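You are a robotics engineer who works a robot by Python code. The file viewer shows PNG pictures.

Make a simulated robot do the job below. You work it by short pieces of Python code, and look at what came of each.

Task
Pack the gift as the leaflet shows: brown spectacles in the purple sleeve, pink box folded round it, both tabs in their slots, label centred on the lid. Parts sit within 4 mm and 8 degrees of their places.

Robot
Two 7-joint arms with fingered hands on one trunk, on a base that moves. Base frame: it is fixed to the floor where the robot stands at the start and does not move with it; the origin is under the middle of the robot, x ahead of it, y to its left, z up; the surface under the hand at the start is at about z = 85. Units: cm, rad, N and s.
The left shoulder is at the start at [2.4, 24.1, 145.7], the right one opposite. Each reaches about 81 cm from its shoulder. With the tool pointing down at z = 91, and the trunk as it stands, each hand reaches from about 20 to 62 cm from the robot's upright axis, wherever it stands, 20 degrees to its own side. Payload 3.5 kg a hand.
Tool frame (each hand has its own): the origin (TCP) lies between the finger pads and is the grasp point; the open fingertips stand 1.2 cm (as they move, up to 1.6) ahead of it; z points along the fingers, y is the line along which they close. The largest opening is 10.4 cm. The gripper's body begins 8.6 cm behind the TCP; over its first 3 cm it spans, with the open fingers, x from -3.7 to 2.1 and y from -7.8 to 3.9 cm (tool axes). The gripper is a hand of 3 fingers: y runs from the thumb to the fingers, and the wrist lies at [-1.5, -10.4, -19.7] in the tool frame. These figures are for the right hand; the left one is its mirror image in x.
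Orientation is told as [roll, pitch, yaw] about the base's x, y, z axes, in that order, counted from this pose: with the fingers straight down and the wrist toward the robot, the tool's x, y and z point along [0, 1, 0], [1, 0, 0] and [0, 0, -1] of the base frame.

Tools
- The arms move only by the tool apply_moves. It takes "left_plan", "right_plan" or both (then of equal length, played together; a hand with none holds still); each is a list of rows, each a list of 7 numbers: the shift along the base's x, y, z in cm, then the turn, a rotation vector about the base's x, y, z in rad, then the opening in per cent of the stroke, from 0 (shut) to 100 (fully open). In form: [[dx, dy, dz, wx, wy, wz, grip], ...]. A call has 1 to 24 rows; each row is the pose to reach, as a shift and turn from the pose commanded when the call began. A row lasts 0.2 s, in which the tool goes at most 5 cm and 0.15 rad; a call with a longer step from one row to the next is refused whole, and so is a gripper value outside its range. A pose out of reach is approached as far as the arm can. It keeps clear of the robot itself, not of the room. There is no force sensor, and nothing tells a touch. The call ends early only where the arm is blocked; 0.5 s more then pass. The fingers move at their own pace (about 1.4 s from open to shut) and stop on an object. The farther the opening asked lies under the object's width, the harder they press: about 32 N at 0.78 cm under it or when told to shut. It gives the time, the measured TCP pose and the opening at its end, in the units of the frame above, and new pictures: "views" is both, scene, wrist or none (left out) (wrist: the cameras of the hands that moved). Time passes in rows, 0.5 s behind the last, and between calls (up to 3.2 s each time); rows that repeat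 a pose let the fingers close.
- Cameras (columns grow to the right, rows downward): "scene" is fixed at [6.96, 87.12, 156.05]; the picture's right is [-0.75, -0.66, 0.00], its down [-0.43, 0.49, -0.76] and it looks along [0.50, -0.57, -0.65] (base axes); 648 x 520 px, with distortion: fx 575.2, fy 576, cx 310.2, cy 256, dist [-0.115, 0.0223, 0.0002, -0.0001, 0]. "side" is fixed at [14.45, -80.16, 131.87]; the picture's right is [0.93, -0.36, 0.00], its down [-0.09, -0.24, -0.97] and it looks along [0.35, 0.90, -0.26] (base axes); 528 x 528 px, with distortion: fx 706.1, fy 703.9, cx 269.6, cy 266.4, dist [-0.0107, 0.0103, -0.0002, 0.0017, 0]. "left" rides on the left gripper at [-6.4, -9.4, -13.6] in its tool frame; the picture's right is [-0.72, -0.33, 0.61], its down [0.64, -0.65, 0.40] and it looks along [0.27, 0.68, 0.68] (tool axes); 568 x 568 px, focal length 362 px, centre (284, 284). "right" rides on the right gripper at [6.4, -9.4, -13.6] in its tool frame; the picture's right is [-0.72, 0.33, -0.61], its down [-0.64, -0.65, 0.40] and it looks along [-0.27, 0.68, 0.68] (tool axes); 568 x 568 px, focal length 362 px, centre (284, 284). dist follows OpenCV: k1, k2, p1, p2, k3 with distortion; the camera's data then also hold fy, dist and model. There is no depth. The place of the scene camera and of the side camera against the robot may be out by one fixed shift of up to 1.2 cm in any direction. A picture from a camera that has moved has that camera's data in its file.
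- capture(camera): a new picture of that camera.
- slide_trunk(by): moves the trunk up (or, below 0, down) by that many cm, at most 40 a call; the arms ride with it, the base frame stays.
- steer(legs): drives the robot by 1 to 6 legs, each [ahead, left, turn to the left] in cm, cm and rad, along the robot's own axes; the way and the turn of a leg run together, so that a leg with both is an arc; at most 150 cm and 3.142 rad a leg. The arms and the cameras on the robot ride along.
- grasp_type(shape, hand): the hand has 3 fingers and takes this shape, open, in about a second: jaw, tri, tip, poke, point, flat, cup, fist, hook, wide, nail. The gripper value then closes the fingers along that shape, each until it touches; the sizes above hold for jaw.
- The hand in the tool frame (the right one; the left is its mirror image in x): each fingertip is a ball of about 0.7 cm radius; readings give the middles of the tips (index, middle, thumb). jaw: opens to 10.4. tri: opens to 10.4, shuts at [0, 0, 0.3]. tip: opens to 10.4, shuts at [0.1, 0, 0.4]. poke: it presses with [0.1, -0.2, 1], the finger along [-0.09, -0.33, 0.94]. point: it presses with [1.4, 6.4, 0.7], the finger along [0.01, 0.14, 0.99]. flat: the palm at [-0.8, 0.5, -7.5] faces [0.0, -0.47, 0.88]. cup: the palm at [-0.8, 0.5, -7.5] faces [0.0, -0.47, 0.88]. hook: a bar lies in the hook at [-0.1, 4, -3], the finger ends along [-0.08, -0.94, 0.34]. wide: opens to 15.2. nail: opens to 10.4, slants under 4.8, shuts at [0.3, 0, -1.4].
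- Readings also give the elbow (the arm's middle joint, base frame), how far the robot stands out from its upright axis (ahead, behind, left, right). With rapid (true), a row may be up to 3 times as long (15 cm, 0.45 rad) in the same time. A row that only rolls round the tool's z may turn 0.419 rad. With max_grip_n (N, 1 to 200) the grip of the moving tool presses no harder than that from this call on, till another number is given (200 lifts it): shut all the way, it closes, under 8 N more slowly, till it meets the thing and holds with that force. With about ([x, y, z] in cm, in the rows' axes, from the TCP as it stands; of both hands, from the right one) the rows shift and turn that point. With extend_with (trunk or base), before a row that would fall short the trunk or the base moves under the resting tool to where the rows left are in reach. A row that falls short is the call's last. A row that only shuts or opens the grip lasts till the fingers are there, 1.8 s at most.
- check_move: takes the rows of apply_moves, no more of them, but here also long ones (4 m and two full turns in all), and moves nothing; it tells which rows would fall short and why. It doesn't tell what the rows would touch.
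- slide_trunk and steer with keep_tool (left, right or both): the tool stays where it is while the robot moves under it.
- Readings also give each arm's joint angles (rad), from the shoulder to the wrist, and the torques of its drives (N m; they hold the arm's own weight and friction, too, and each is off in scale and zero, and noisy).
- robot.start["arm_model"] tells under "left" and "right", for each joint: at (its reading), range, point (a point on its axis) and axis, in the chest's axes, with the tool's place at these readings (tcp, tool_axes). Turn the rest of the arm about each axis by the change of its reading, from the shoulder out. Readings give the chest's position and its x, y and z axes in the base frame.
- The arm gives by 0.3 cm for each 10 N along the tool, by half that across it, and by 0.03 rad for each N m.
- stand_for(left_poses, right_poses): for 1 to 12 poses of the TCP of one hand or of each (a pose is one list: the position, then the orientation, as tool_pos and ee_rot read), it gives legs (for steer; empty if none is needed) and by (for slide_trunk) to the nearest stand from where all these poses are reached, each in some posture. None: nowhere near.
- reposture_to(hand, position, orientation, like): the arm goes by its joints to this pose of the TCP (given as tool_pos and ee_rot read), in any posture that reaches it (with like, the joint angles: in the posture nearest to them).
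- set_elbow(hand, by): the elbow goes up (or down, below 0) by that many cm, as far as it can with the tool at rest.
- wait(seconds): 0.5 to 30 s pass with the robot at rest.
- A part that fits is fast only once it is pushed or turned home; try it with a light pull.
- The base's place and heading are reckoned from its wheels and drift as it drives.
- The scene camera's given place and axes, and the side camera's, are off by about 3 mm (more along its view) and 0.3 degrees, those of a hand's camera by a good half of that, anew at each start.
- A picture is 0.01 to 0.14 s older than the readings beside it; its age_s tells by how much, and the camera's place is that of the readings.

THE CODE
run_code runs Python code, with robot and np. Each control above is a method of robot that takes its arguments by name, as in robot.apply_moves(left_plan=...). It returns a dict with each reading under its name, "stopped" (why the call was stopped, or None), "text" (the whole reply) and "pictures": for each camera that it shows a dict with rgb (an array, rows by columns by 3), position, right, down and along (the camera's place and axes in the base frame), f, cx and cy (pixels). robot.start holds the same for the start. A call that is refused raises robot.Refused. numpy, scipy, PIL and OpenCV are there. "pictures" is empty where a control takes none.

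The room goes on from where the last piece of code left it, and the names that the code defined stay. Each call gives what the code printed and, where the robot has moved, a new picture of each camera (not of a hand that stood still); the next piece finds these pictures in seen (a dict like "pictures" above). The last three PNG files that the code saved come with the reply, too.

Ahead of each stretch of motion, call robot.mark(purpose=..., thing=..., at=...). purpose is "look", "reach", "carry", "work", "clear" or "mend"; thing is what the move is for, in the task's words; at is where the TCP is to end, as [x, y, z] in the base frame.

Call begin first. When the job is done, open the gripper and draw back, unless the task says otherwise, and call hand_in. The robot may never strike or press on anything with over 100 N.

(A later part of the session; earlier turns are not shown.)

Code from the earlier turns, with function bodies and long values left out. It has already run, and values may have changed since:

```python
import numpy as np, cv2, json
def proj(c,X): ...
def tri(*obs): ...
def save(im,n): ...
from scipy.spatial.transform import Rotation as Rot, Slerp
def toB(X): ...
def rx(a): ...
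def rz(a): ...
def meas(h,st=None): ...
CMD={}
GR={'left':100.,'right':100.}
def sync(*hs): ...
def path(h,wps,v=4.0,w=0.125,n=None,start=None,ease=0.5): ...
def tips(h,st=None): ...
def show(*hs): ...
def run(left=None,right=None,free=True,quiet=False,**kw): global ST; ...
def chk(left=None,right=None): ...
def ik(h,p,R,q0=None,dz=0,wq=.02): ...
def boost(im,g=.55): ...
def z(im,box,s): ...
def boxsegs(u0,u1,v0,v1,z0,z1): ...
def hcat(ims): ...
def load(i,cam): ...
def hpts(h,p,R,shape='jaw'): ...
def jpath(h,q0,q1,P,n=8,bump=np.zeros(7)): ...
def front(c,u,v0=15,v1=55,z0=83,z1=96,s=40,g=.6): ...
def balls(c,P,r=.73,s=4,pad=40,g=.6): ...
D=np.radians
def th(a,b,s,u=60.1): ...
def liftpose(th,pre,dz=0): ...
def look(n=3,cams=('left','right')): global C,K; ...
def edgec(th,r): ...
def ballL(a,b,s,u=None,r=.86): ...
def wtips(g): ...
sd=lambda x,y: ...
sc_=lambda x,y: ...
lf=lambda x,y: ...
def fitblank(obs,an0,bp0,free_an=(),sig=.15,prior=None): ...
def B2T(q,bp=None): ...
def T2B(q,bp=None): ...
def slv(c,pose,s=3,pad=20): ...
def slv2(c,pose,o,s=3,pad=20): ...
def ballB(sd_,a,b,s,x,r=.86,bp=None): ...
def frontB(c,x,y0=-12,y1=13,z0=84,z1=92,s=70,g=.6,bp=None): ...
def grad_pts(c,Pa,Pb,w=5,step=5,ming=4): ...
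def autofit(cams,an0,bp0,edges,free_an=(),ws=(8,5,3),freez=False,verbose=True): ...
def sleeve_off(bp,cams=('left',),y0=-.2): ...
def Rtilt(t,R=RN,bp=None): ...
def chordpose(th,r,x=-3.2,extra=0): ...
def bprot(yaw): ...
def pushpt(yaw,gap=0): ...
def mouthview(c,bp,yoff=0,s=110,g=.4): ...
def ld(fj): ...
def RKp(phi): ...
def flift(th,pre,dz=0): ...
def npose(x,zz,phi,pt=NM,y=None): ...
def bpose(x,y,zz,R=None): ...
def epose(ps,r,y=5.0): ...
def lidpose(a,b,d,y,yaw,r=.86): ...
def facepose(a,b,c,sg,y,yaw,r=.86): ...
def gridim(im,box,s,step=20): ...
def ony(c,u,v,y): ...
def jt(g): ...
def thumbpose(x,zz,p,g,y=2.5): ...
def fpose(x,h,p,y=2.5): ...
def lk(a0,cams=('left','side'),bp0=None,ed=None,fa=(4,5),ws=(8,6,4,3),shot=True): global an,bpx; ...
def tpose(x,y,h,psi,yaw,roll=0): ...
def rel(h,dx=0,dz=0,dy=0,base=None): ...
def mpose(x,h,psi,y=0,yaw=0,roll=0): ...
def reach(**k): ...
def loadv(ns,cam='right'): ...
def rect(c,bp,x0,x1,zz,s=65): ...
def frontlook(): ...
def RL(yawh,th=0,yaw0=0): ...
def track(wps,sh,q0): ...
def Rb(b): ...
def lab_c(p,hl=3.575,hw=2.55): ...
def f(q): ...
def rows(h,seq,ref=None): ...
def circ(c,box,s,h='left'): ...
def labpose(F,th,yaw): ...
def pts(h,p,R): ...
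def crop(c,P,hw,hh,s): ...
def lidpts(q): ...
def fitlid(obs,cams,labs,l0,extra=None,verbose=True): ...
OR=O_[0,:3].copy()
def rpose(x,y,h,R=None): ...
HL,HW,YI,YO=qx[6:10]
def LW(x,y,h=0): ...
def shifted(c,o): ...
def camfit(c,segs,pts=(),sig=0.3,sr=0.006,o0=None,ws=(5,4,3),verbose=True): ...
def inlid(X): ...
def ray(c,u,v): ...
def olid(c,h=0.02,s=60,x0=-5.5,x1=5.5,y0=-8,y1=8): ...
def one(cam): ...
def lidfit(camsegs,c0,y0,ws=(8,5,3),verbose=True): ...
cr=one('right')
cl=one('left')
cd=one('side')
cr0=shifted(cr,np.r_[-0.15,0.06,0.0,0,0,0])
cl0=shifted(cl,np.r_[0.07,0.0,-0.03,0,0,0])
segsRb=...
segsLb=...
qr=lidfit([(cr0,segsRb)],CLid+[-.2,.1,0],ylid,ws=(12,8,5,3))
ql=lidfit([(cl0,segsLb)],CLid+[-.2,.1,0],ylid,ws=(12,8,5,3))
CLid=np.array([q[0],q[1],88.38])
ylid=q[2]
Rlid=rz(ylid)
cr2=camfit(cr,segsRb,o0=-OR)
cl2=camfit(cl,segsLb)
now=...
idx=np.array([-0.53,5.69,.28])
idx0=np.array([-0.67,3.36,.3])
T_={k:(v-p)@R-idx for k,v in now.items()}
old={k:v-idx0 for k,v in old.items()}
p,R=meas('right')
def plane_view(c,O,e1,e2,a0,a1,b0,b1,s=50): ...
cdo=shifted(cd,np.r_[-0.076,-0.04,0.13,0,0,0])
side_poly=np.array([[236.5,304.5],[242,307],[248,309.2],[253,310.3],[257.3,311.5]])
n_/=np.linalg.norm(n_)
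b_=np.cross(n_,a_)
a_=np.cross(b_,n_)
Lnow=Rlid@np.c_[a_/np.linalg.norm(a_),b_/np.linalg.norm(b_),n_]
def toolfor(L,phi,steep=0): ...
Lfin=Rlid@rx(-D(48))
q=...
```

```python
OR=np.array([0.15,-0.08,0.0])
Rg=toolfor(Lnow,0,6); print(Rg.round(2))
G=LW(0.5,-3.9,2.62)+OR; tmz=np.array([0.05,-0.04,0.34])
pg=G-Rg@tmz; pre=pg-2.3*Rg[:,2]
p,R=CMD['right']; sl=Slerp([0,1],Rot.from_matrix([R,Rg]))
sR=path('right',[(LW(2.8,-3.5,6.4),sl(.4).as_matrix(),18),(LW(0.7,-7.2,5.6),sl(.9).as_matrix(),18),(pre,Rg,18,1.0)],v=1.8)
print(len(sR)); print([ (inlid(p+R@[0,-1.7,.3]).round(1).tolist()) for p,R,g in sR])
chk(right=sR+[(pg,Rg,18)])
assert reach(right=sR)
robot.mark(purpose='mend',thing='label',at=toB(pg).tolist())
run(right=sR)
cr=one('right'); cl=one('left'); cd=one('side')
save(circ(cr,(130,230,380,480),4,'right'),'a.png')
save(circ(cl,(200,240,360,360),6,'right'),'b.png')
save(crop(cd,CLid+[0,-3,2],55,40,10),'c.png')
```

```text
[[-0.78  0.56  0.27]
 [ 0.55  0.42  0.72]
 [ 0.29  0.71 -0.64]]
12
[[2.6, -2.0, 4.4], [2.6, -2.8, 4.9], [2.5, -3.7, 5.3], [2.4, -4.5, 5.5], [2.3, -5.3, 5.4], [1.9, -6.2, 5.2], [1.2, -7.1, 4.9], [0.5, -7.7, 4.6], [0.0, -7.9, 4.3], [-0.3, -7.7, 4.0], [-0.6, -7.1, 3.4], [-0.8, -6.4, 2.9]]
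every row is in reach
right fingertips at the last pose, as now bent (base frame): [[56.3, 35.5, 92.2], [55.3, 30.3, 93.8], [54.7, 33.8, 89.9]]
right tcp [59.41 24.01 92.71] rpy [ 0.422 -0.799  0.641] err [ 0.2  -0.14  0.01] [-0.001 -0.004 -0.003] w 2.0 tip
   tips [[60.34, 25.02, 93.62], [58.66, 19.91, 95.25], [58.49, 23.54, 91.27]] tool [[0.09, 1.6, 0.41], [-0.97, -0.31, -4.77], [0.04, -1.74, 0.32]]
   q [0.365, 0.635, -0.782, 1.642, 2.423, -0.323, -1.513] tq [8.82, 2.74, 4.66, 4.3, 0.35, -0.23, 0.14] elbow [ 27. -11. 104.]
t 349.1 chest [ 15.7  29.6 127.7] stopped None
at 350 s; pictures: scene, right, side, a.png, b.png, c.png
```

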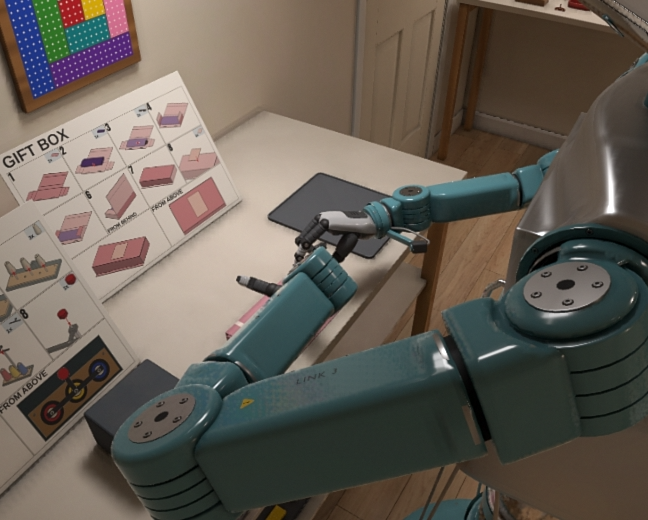

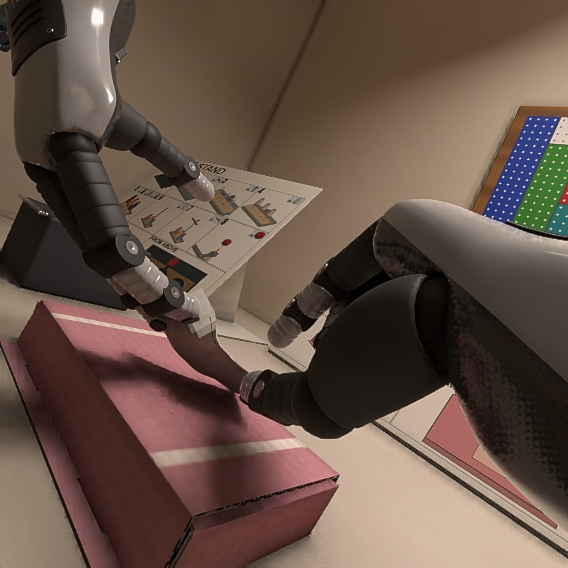

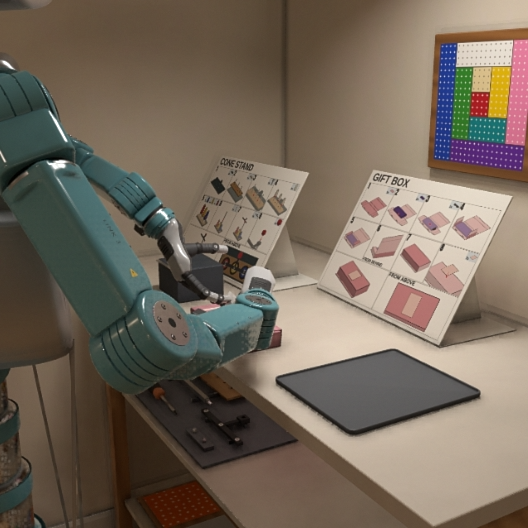

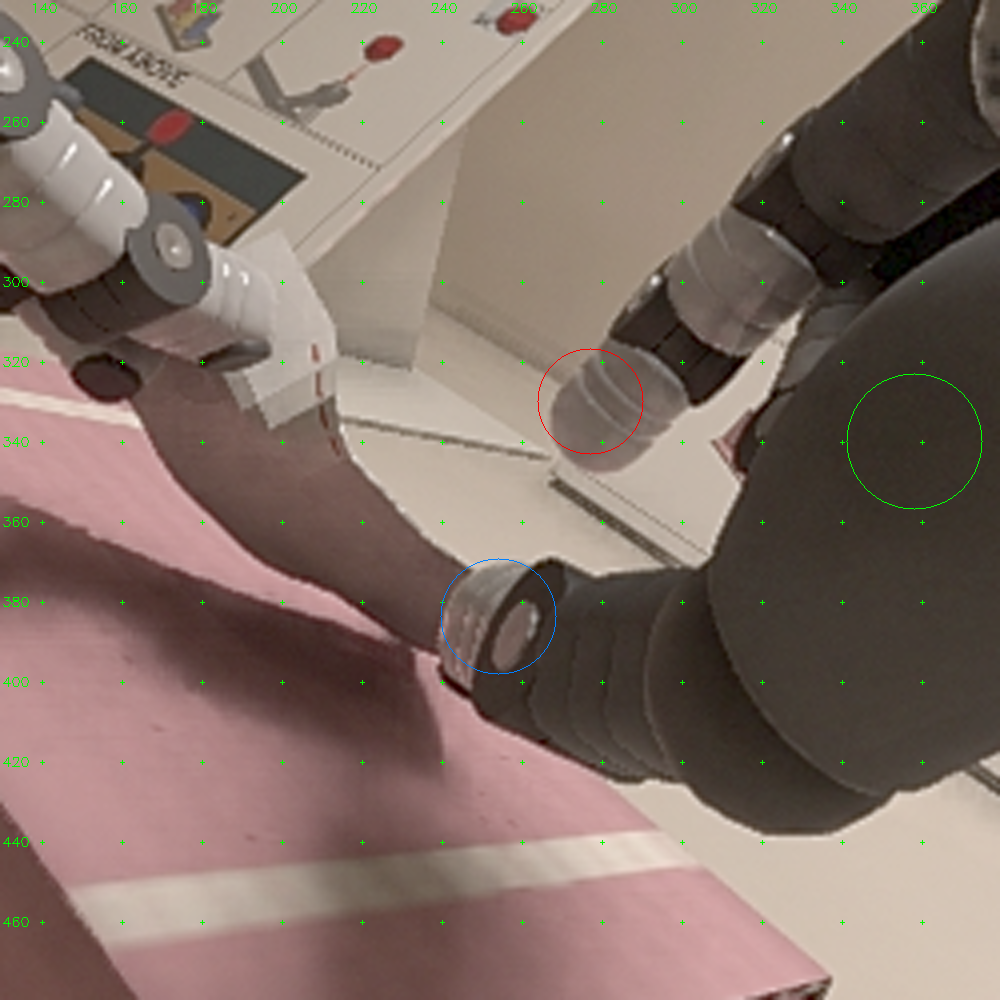

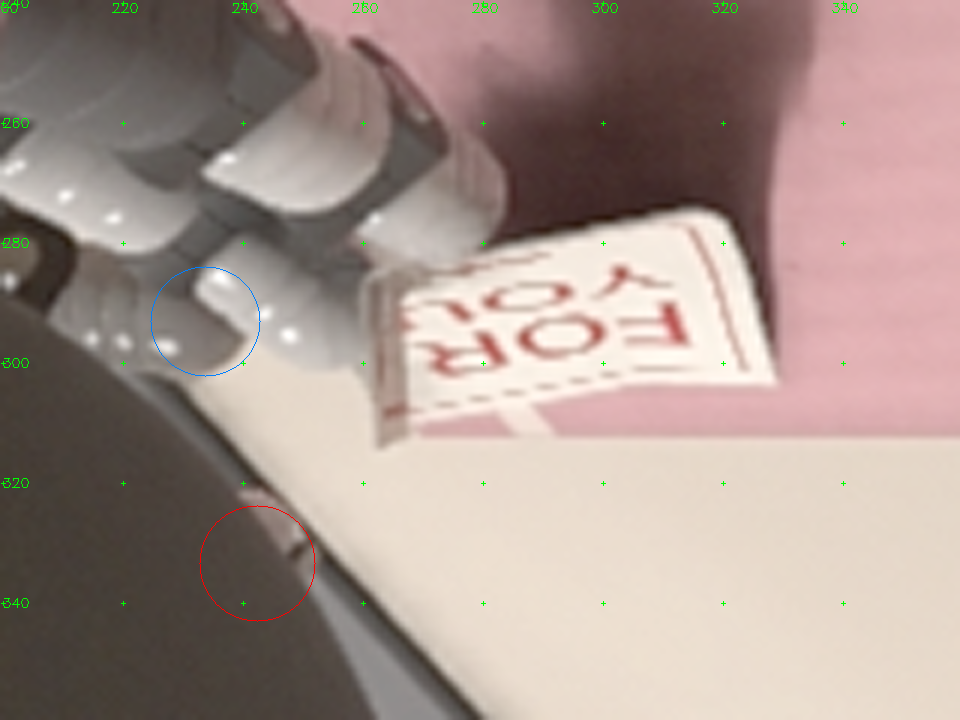

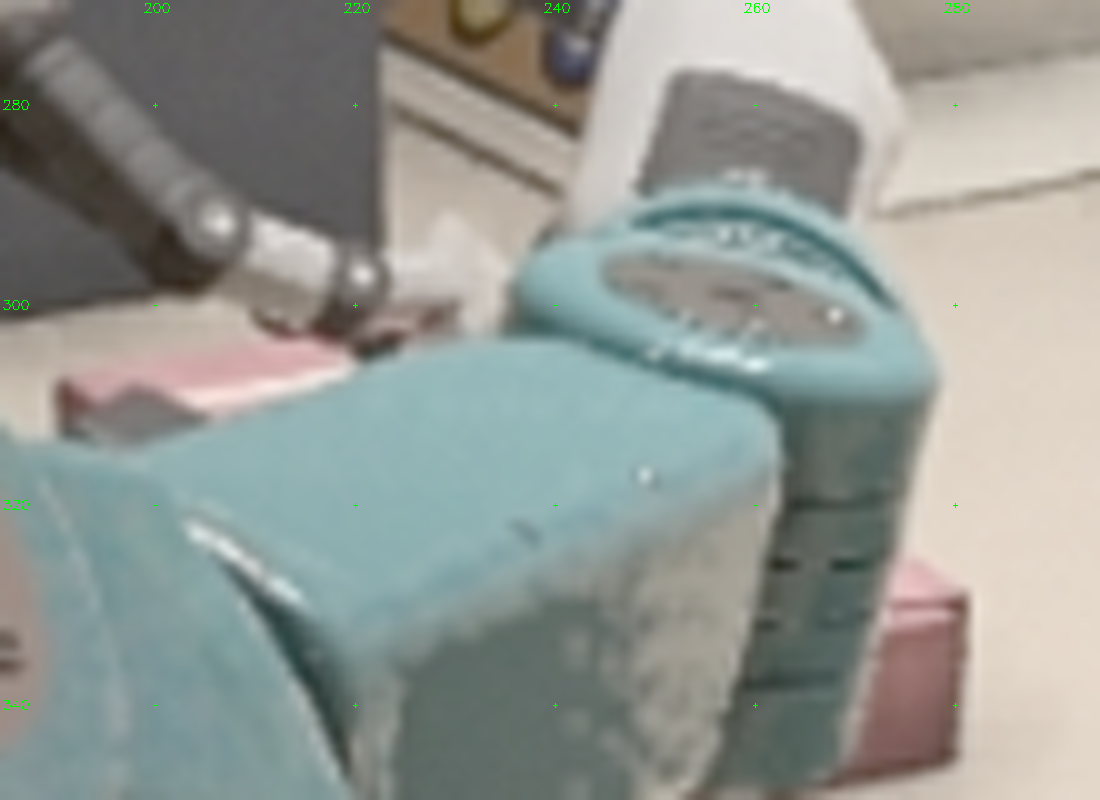

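```python
cr3=camfit(cr,[((-4,-YI),(3.5,-YI)),((-4,-YO),(3.5,-YO)),((-HL,-9),(-HL,5)),((HL,-9),(HL,-4)),((-4,YI),(0,YI))],o0=-OR)
poly=np.array([LW(*q) for q in[(-0.97,-3.48,3.61),(-0.36,-4.02,3.3),(0.26,-4.47,3.03),(1.12,-4.99,2.74),(2.17,-5.51,2.41)]])
print(proj(cr3,poly).round(1)); print(proj(cl2,poly).round(1))
im=gridim(cr['rgb'],(170,290,300,420),8,10)
for u,v in proj(cr3,poly): cv2.circle(im,(int((u-170+.5)*8),int((v-290+.5)*8)),4,(0,255,255),1)
save(im,'a.png')
p,R=meas('right'); print([((q-(p+cr3['position']-cr['position']))@R).round(2) for q in poly])
```

```text
[-0.486  0.004  0.233 -0.005 -0.007 -0.005] [(12, 0.29), (12, -0.2), (6, 0.09), (11, -0.04), (12, -0.13)]
[[220.3 344.6]
 [232.2 356.2]
 [243.4 366.1]
 [257.9 377.2]
 [273.9 388.7]]
[[249.3 294.1]
 [252.4 297.3]
 [255.8 300.8]
 [260.5 306.2]
 [266.5 312.4]]
[array([1.69, 0.03, 2.29]), array([ 0.82, -0.1 ,  2.25]), array([ 0.01, -0.15,  2.25]), array([-1.03, -0.11,  2.28]), array([-2.24,  0.  ,  2.38])]
at 350 s; pictures: a.png
```

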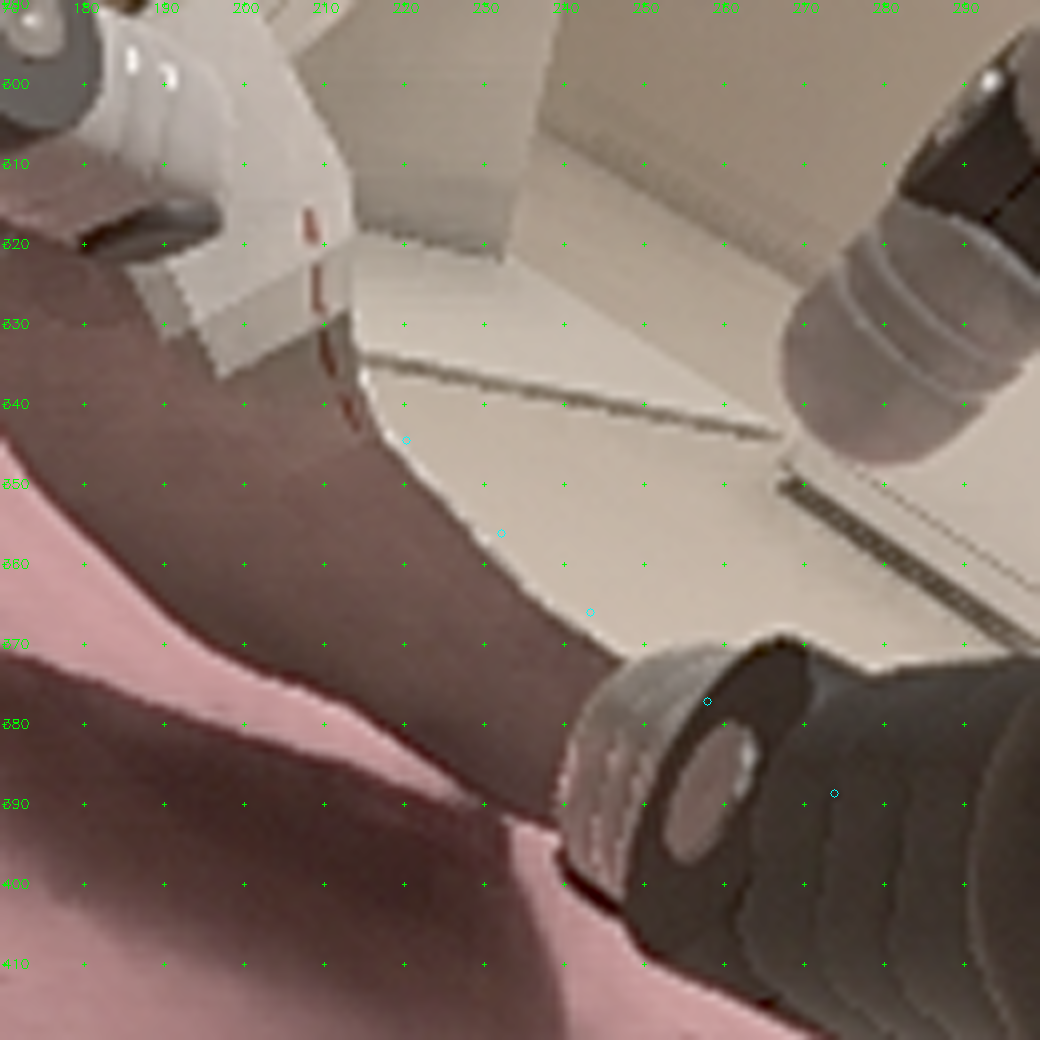

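```python
sync('right'); p,R=CMD['right']
pg2=p+R@np.array([0,-0.08,2.5])
sR=path('right',[(pg2,R,12)],v=.9)
robot.mark(purpose='mend',thing='label',at=toB(pg2).tolist())
run(right=sR+[(pg2,R,0),(pg2,R,0),(pg2,R,0)],max_grip_n=6)
cr=one('right'); cl=one('left')
save(circ(cr,(150,260,350,450),5,'right'),'a.png')
save(circ(cl,(200,240,360,360),6,'right'),'b.png')
```

```text
right tcp [59.92 25.8  91.08] rpy [ 0.422 -0.799  0.641] err [-0.14  0.02  0.02] [0. 0. 0.] w 0.03 tip
   tips [[60.07, 26.38, 91.18], [58.89, 21.26, 93.91], [59.63, 25.67, 90.42]] tool [[0.24, 0.4, 0.4], [-0.91, -0.44, -5.35], [-0.04, -0.69, 0.25]]
   q [0.37, 0.553, -0.784, 1.562, 2.398, -0.34, -1.545] tq [8.49, 2.38, 4.63, 4.62, 0.38, -0.15, 0.05] elbow [ 27.  -8. 102.]
t 353.4 chest [ 15.6  29.6 127.7] stopped None
at 354 s; pictures: scene, right, side, a.png, b.png
```

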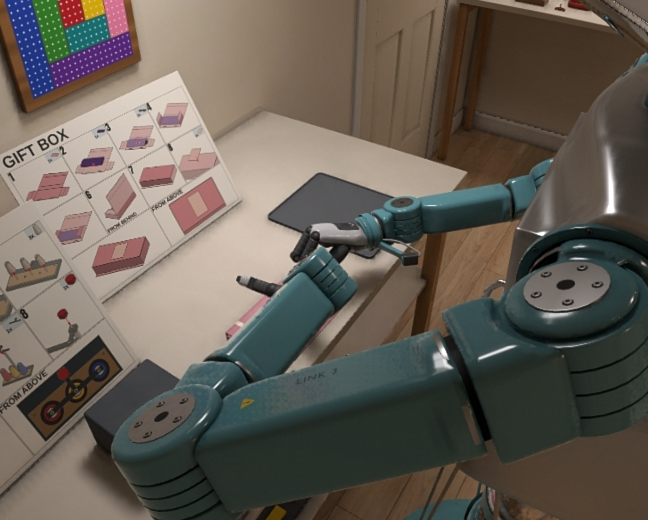

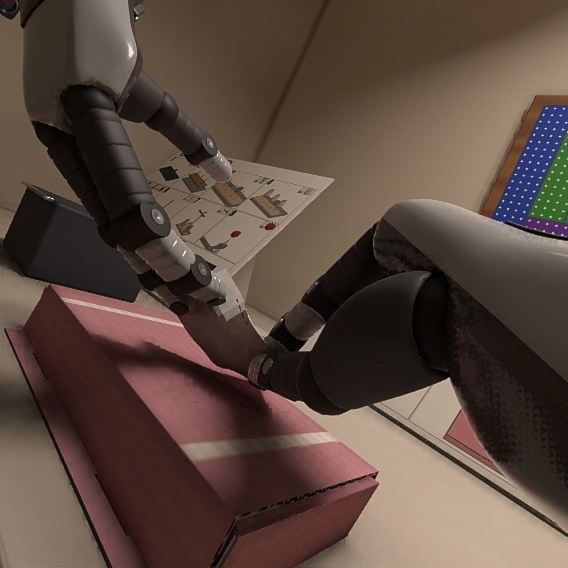

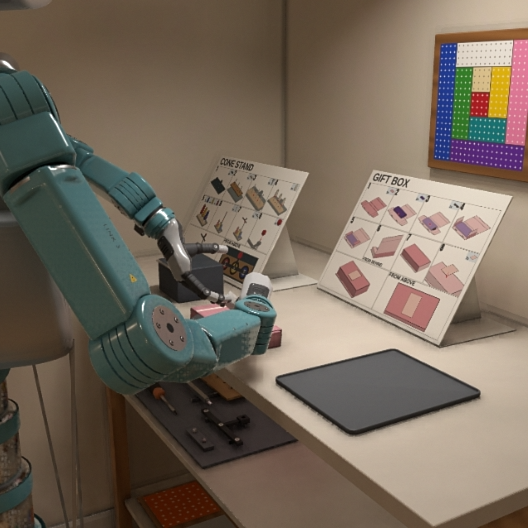

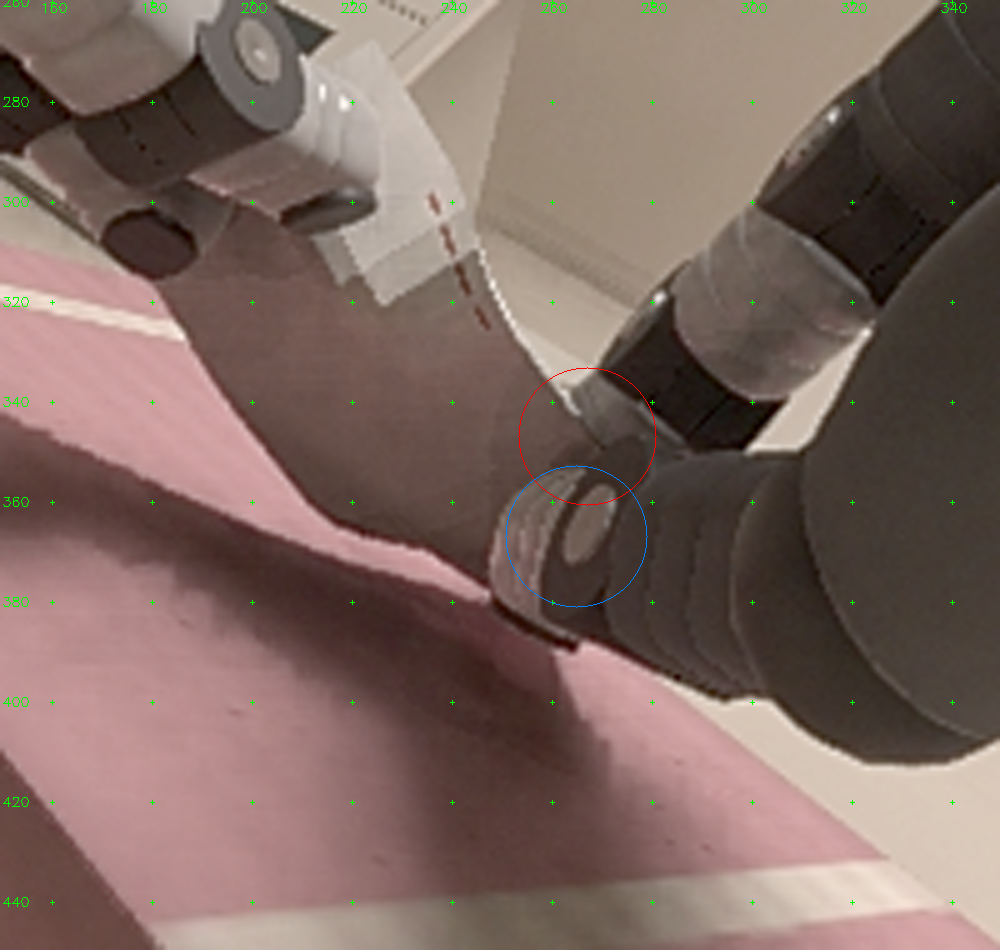

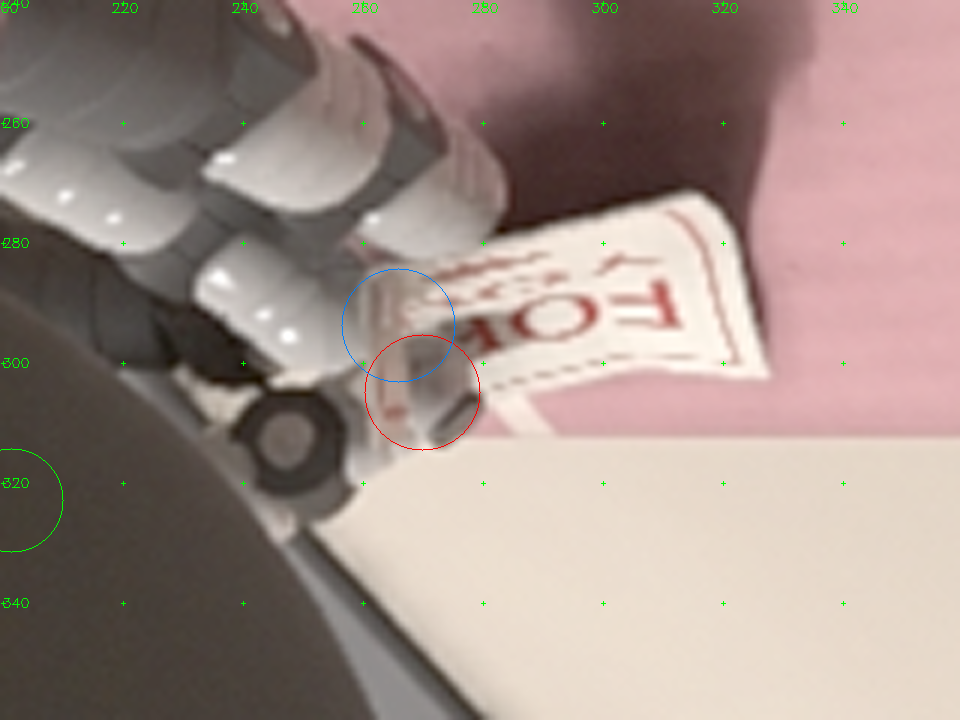

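```python
robot.mark(purpose='mend',thing='label',at=toB(meas('left')[0]).tolist())
ST=robot.grasp_type(shape='tip',hand='left'); GR['left']=100; sync('left')
show()
cr=one('right'); cl=one('left'); cd=one('side'); cs=one('scene')
save(circ(cr,(130,230,350,450),4.5,'right'),'a.png')
save(circ(cl,(200,200,400,360),5,'right'),'b.png')
```

```text
left tcp [59.1  33.69 96.07] rpy [ 1.079  0.685 -2.068] err [0. 0. 0.] [0. 0. 0.] w 9.08 tip
   tips [[57.02, 29.56, 92.23], [55.39, 34.0, 98.47], [61.48, 37.77, 99.8]] tool [[0.02, 6.01, 0.15], [0.86, -0.36, -4.33], [-0.02, -6.02, 0.18]]
   q [1.183, 0.667, -1.658, 2.105, 0.4, -0.857, -0.998] tq [10.98, 2.5, 3.47, 1.99, -0.13, -0.03, -0.07] elbow [ 40.  70. 116.]
right tcp [59.82 25.97 91.12] rpy [ 0.424 -0.8    0.644] err [-0.09  0.18  0.04] [0.002 0.    0.004] w 0.03 tip
   tips [[60.09, 26.53, 91.19], [58.71, 21.08, 94.5], [59.11, 26.11, 90.66]] tool [[0.12, 0.43, 0.43], [-0.86, -0.24, -5.98], [0.5, -0.67, 0.2]]
   q [0.37, 0.552, -0.785, 1.564, 2.396, -0.34, -1.543] tq [8.71, 3.73, 5.92, 3.0, 0.21, 0.59, -0.06] elbow [ 27.  -8. 102.]
t 355.7 chest [ 15.6  29.6 127.7] stopped None
at 357 s; pictures: scene, left, side, a.png, b.png
```

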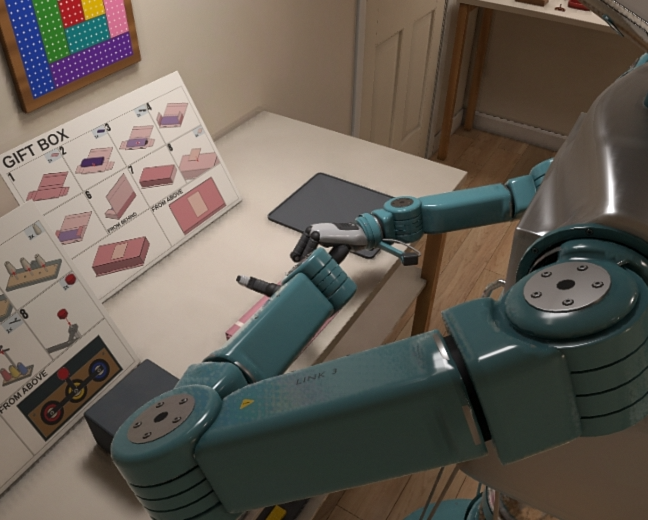

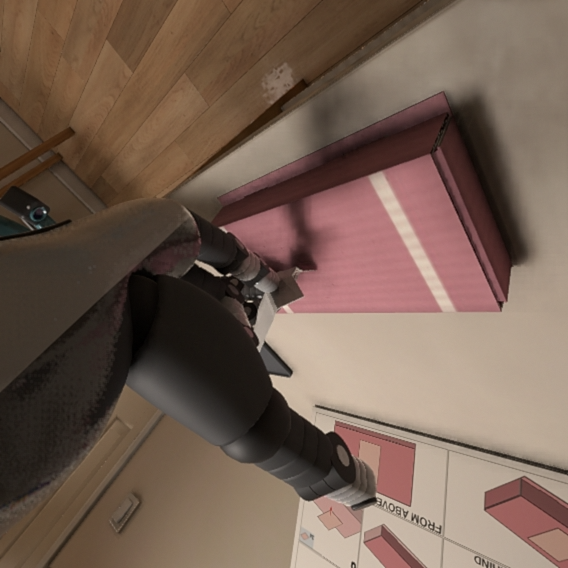

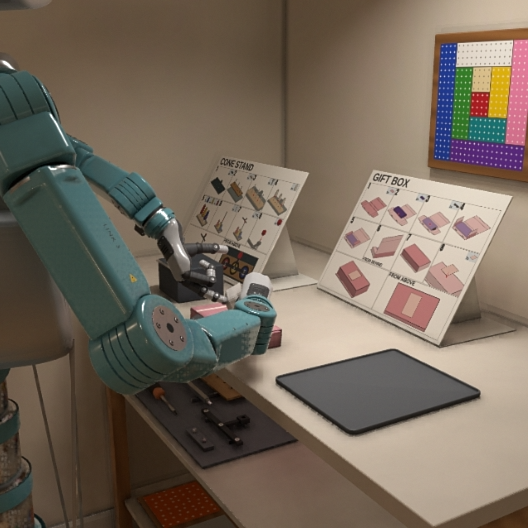

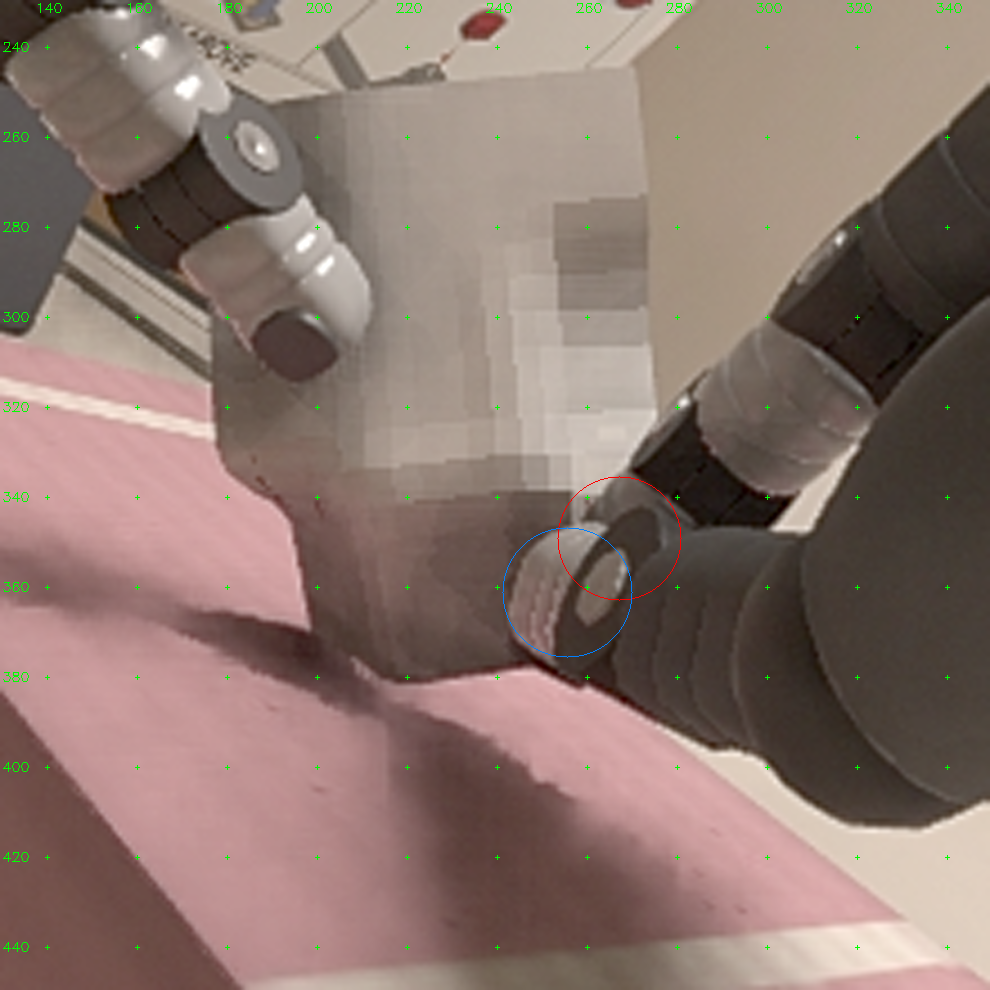

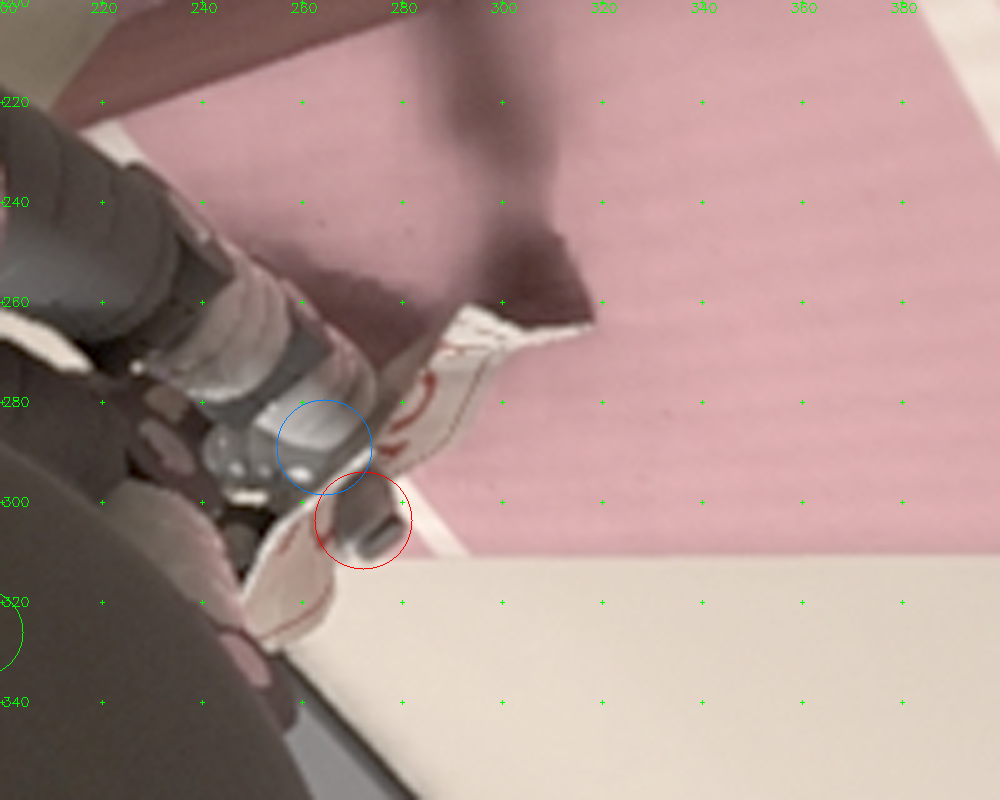

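```python
sync()
pL,RL_=CMD['left']; pR,RR=CMD['right']
sL=path('left',[(pL+[-3.6,1.8,1.6],RL_,100)],n=6)
sR=[(pR,RR,0)]*2+path('right',[(pR+[0,0,2.8],RR,0)],n=5); sL+=[sL[-1]]
assert reach(left=sL,right=sR)
robot.mark(purpose='mend',thing='label',at=toB(pR+[0,0,2.8]).tolist())
run(left=sL,right=sR)
cr=one('right'); cl=one('left'); cd=one('side'); cs=one('scene')
save(circ(cr,(130,230,350,450),4.5,'right'),'a.png')
save(crop(cl,meas('right')[0]+[0,2,0],80,70,6),'b.png')
save(hcat([crop(cd,meas('right')[0]+[0,2,0],30,30,9),crop(cs,meas('right')[0]+[0,2,0],30,30,9)]),'c.png')
```

```text
left tcp [55.23 35.55 97.73] rpy [ 1.077  0.688 -2.075] err [-0.27  0.06  0.06] [ 0.003 -0.    -0.006] w 9.33 tip
   tips [[53.57, 31.79, 94.13], [51.2, 35.95, 100.36], [57.58, 39.56, 101.49]] tool [[0.01, 5.45, 0.4], [0.92, -0.44, -4.72], [0.01, -5.98, 0.12]]
   q [1.164, 0.761, -1.656, 2.283, 0.354, -0.937, -0.965] tq [10.63, 0.96, 3.81, 2.31, -0.53, 0.5, -0.02] elbow [ 39.  72. 116.]
right tcp [59.98 25.87 93.94] rpy [ 0.419 -0.799  0.641] err [ 0.16 -0.1   0.02] [-0.003 -0.001 -0.007] w 0.03 tip
   tips [[59.95, 26.28, 93.87], [58.83, 21.0, 97.33], [59.69, 25.59, 92.99]] tool [[0.23, 0.11, 0.33], [-0.86, -0.24, -5.98], [-0.2, -0.96, 0.33]]
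   q [0.424, 0.623, -0.845, 1.663, 2.375, -0.257, -1.438] tq [8.66, 2.21, 4.89, 4.46, 0.38, -0.26, 0.07] elbow [ 28. -10. 104.]
t 361.2 chest [ 15.6  29.6 127.7] stopped None
at 363 s; pictures: scene, right, left, side, a.png, b.png, c.png
```

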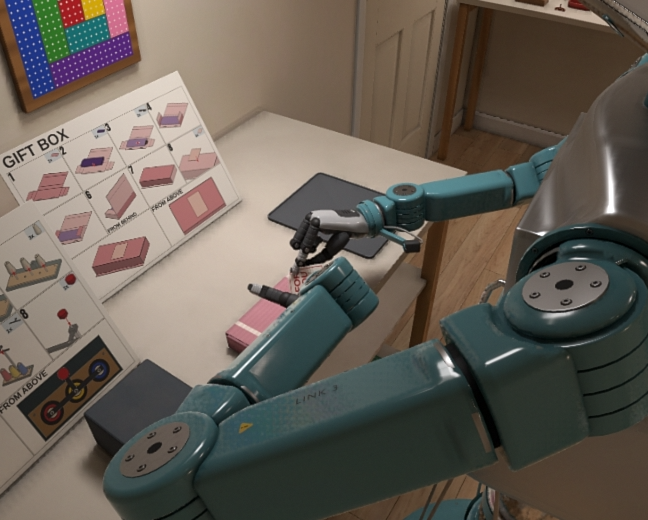

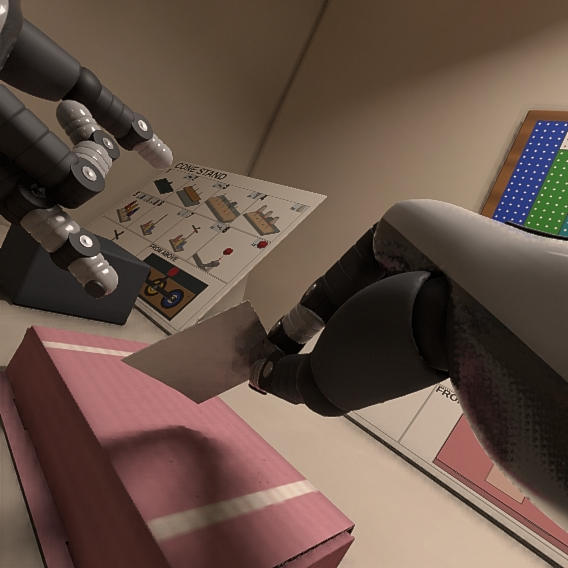

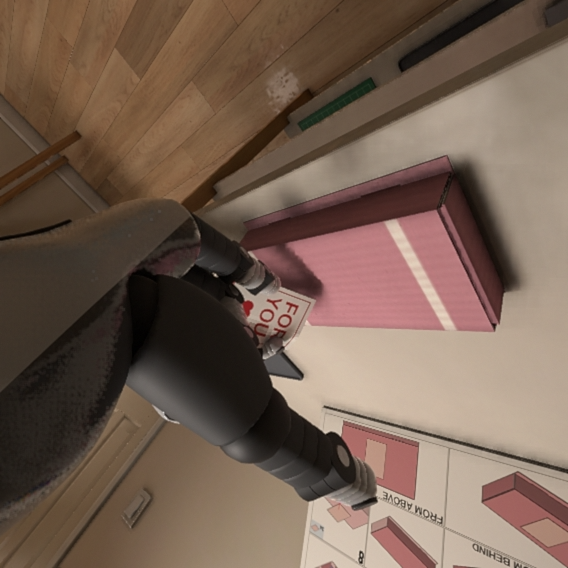

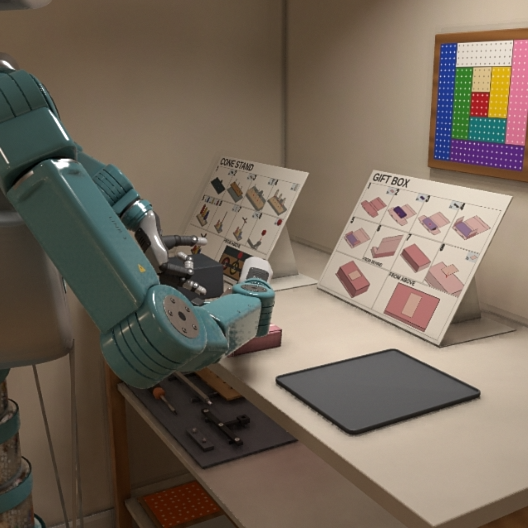

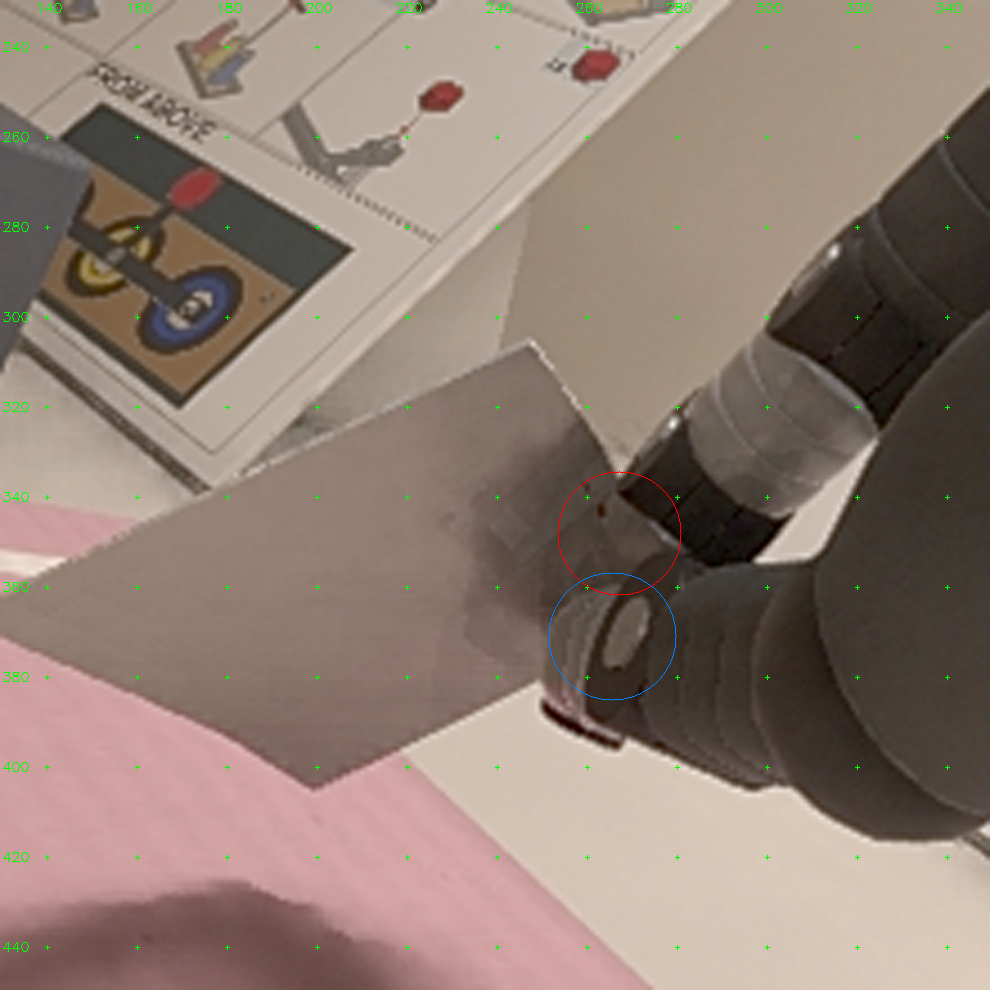

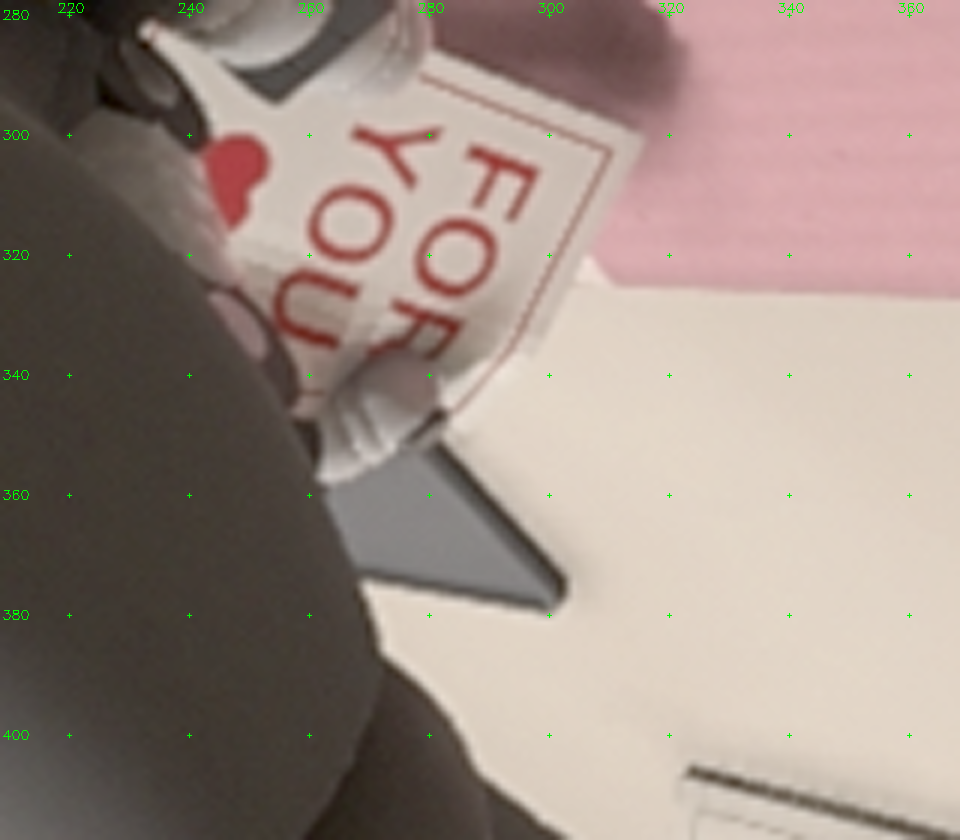

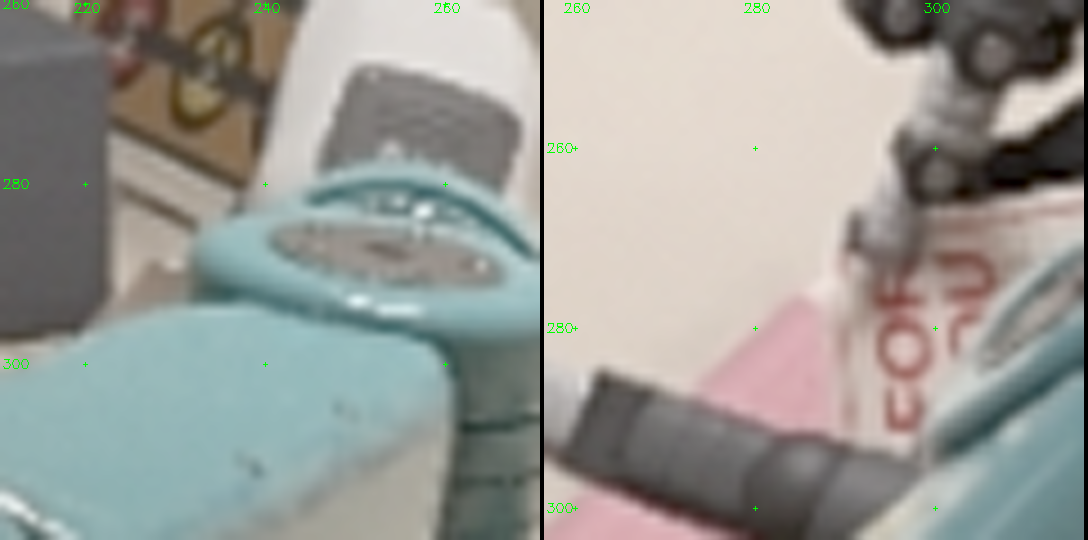

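```python
cr_b=one('right'); cl_b=one('left')
save(hcat([gridim(c['rgb'],(110,290,280,420),3.3,20) for c in (cr,cr_b)]),'a.png')
print(np.abs(cr['rgb'][290:420,110:280].astype(float)-cr_b['rgb'][290:420,110:280]).mean())
save(gridim(cr_b['rgb'],(110,290,280,420),6.5,10),'b.png')
save(gridim(cl_b['rgb'],(220,270,330,370),9,10),'c.png')
```

```text
9.772488687782806
at 365 s; pictures: a.png, b.png, c.png
```

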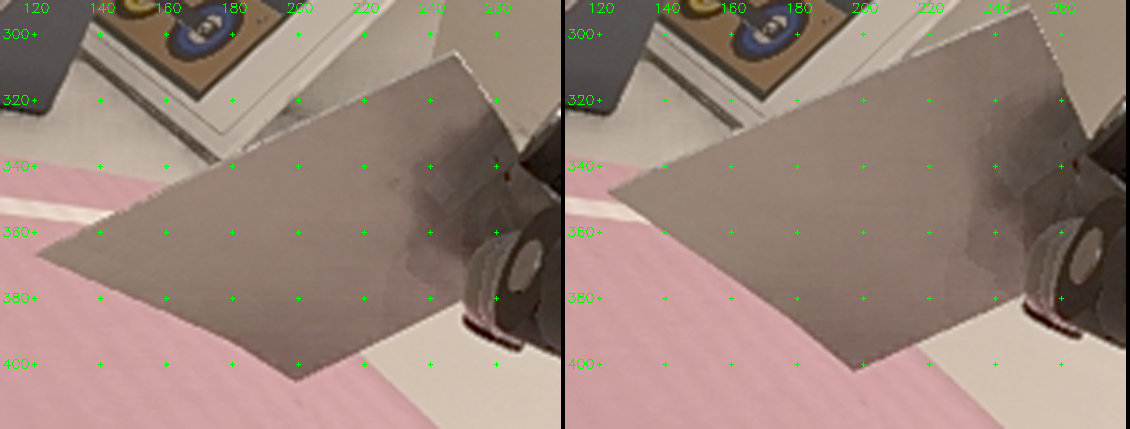

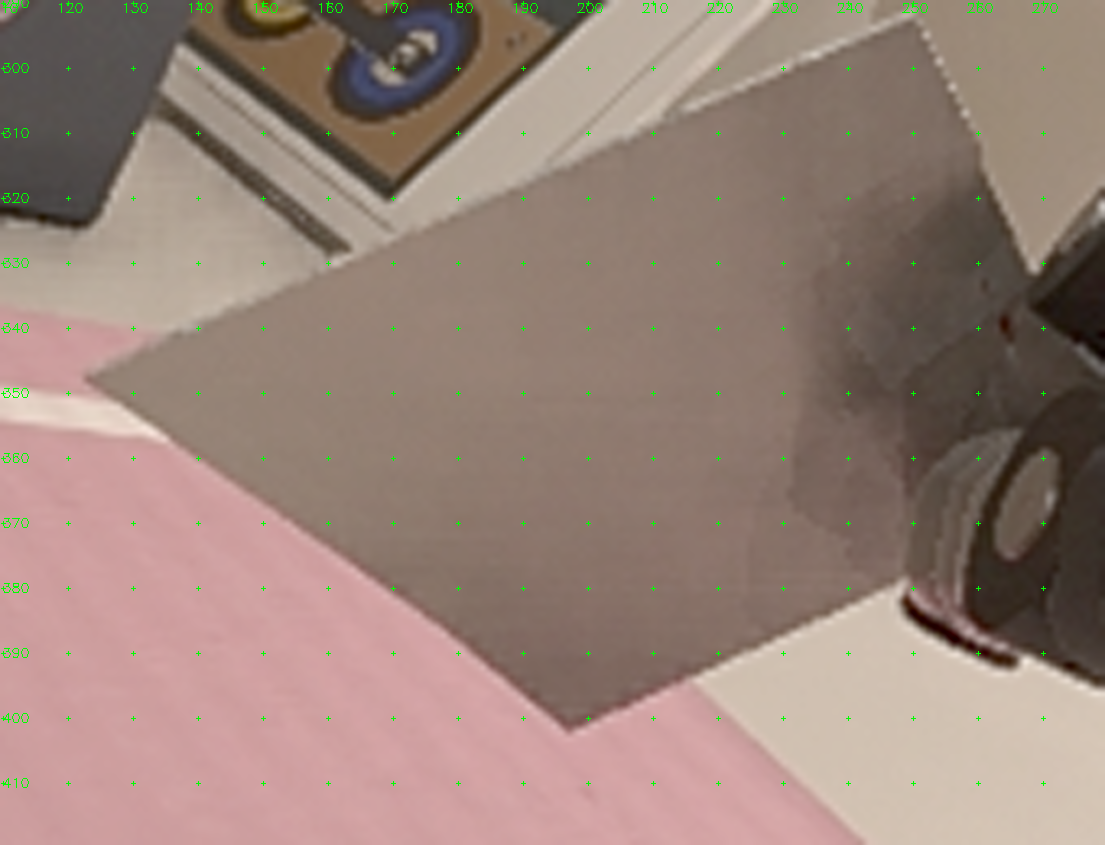

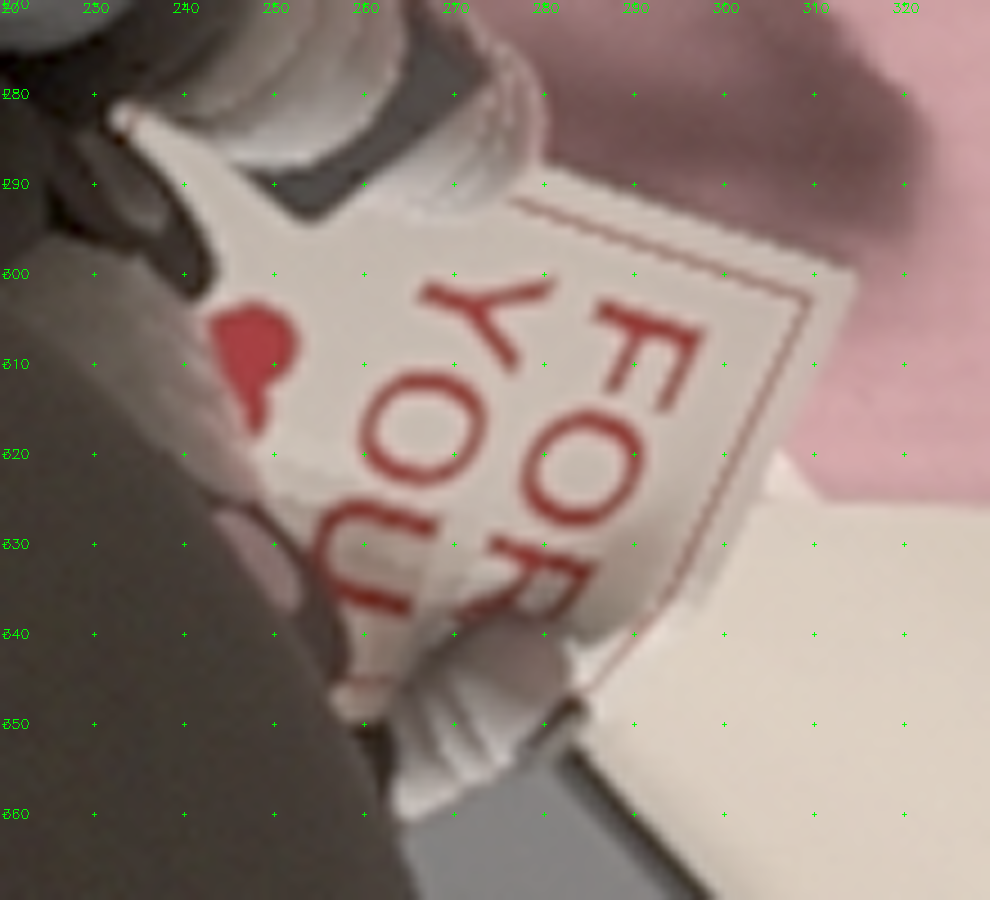

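```python
ims=[]
for i in range(4):
    r=robot.capture(camera='right'); 
    if i==0: print([k for k in r])
    print(r.get('t'),r.get('right_fingertips'))
    ims.append(gridim(r['pictures']['right']['rgb'],(110,280,300,420),2.8,40))
save(np.vstack([hcat(ims[:2]),hcat(ims[2:])]),'a.png')
```

```text
['stopped', 'text', 'taken', 'pictures']
None None
None None
None None
None None
at 368 s; pictures: a.png
```

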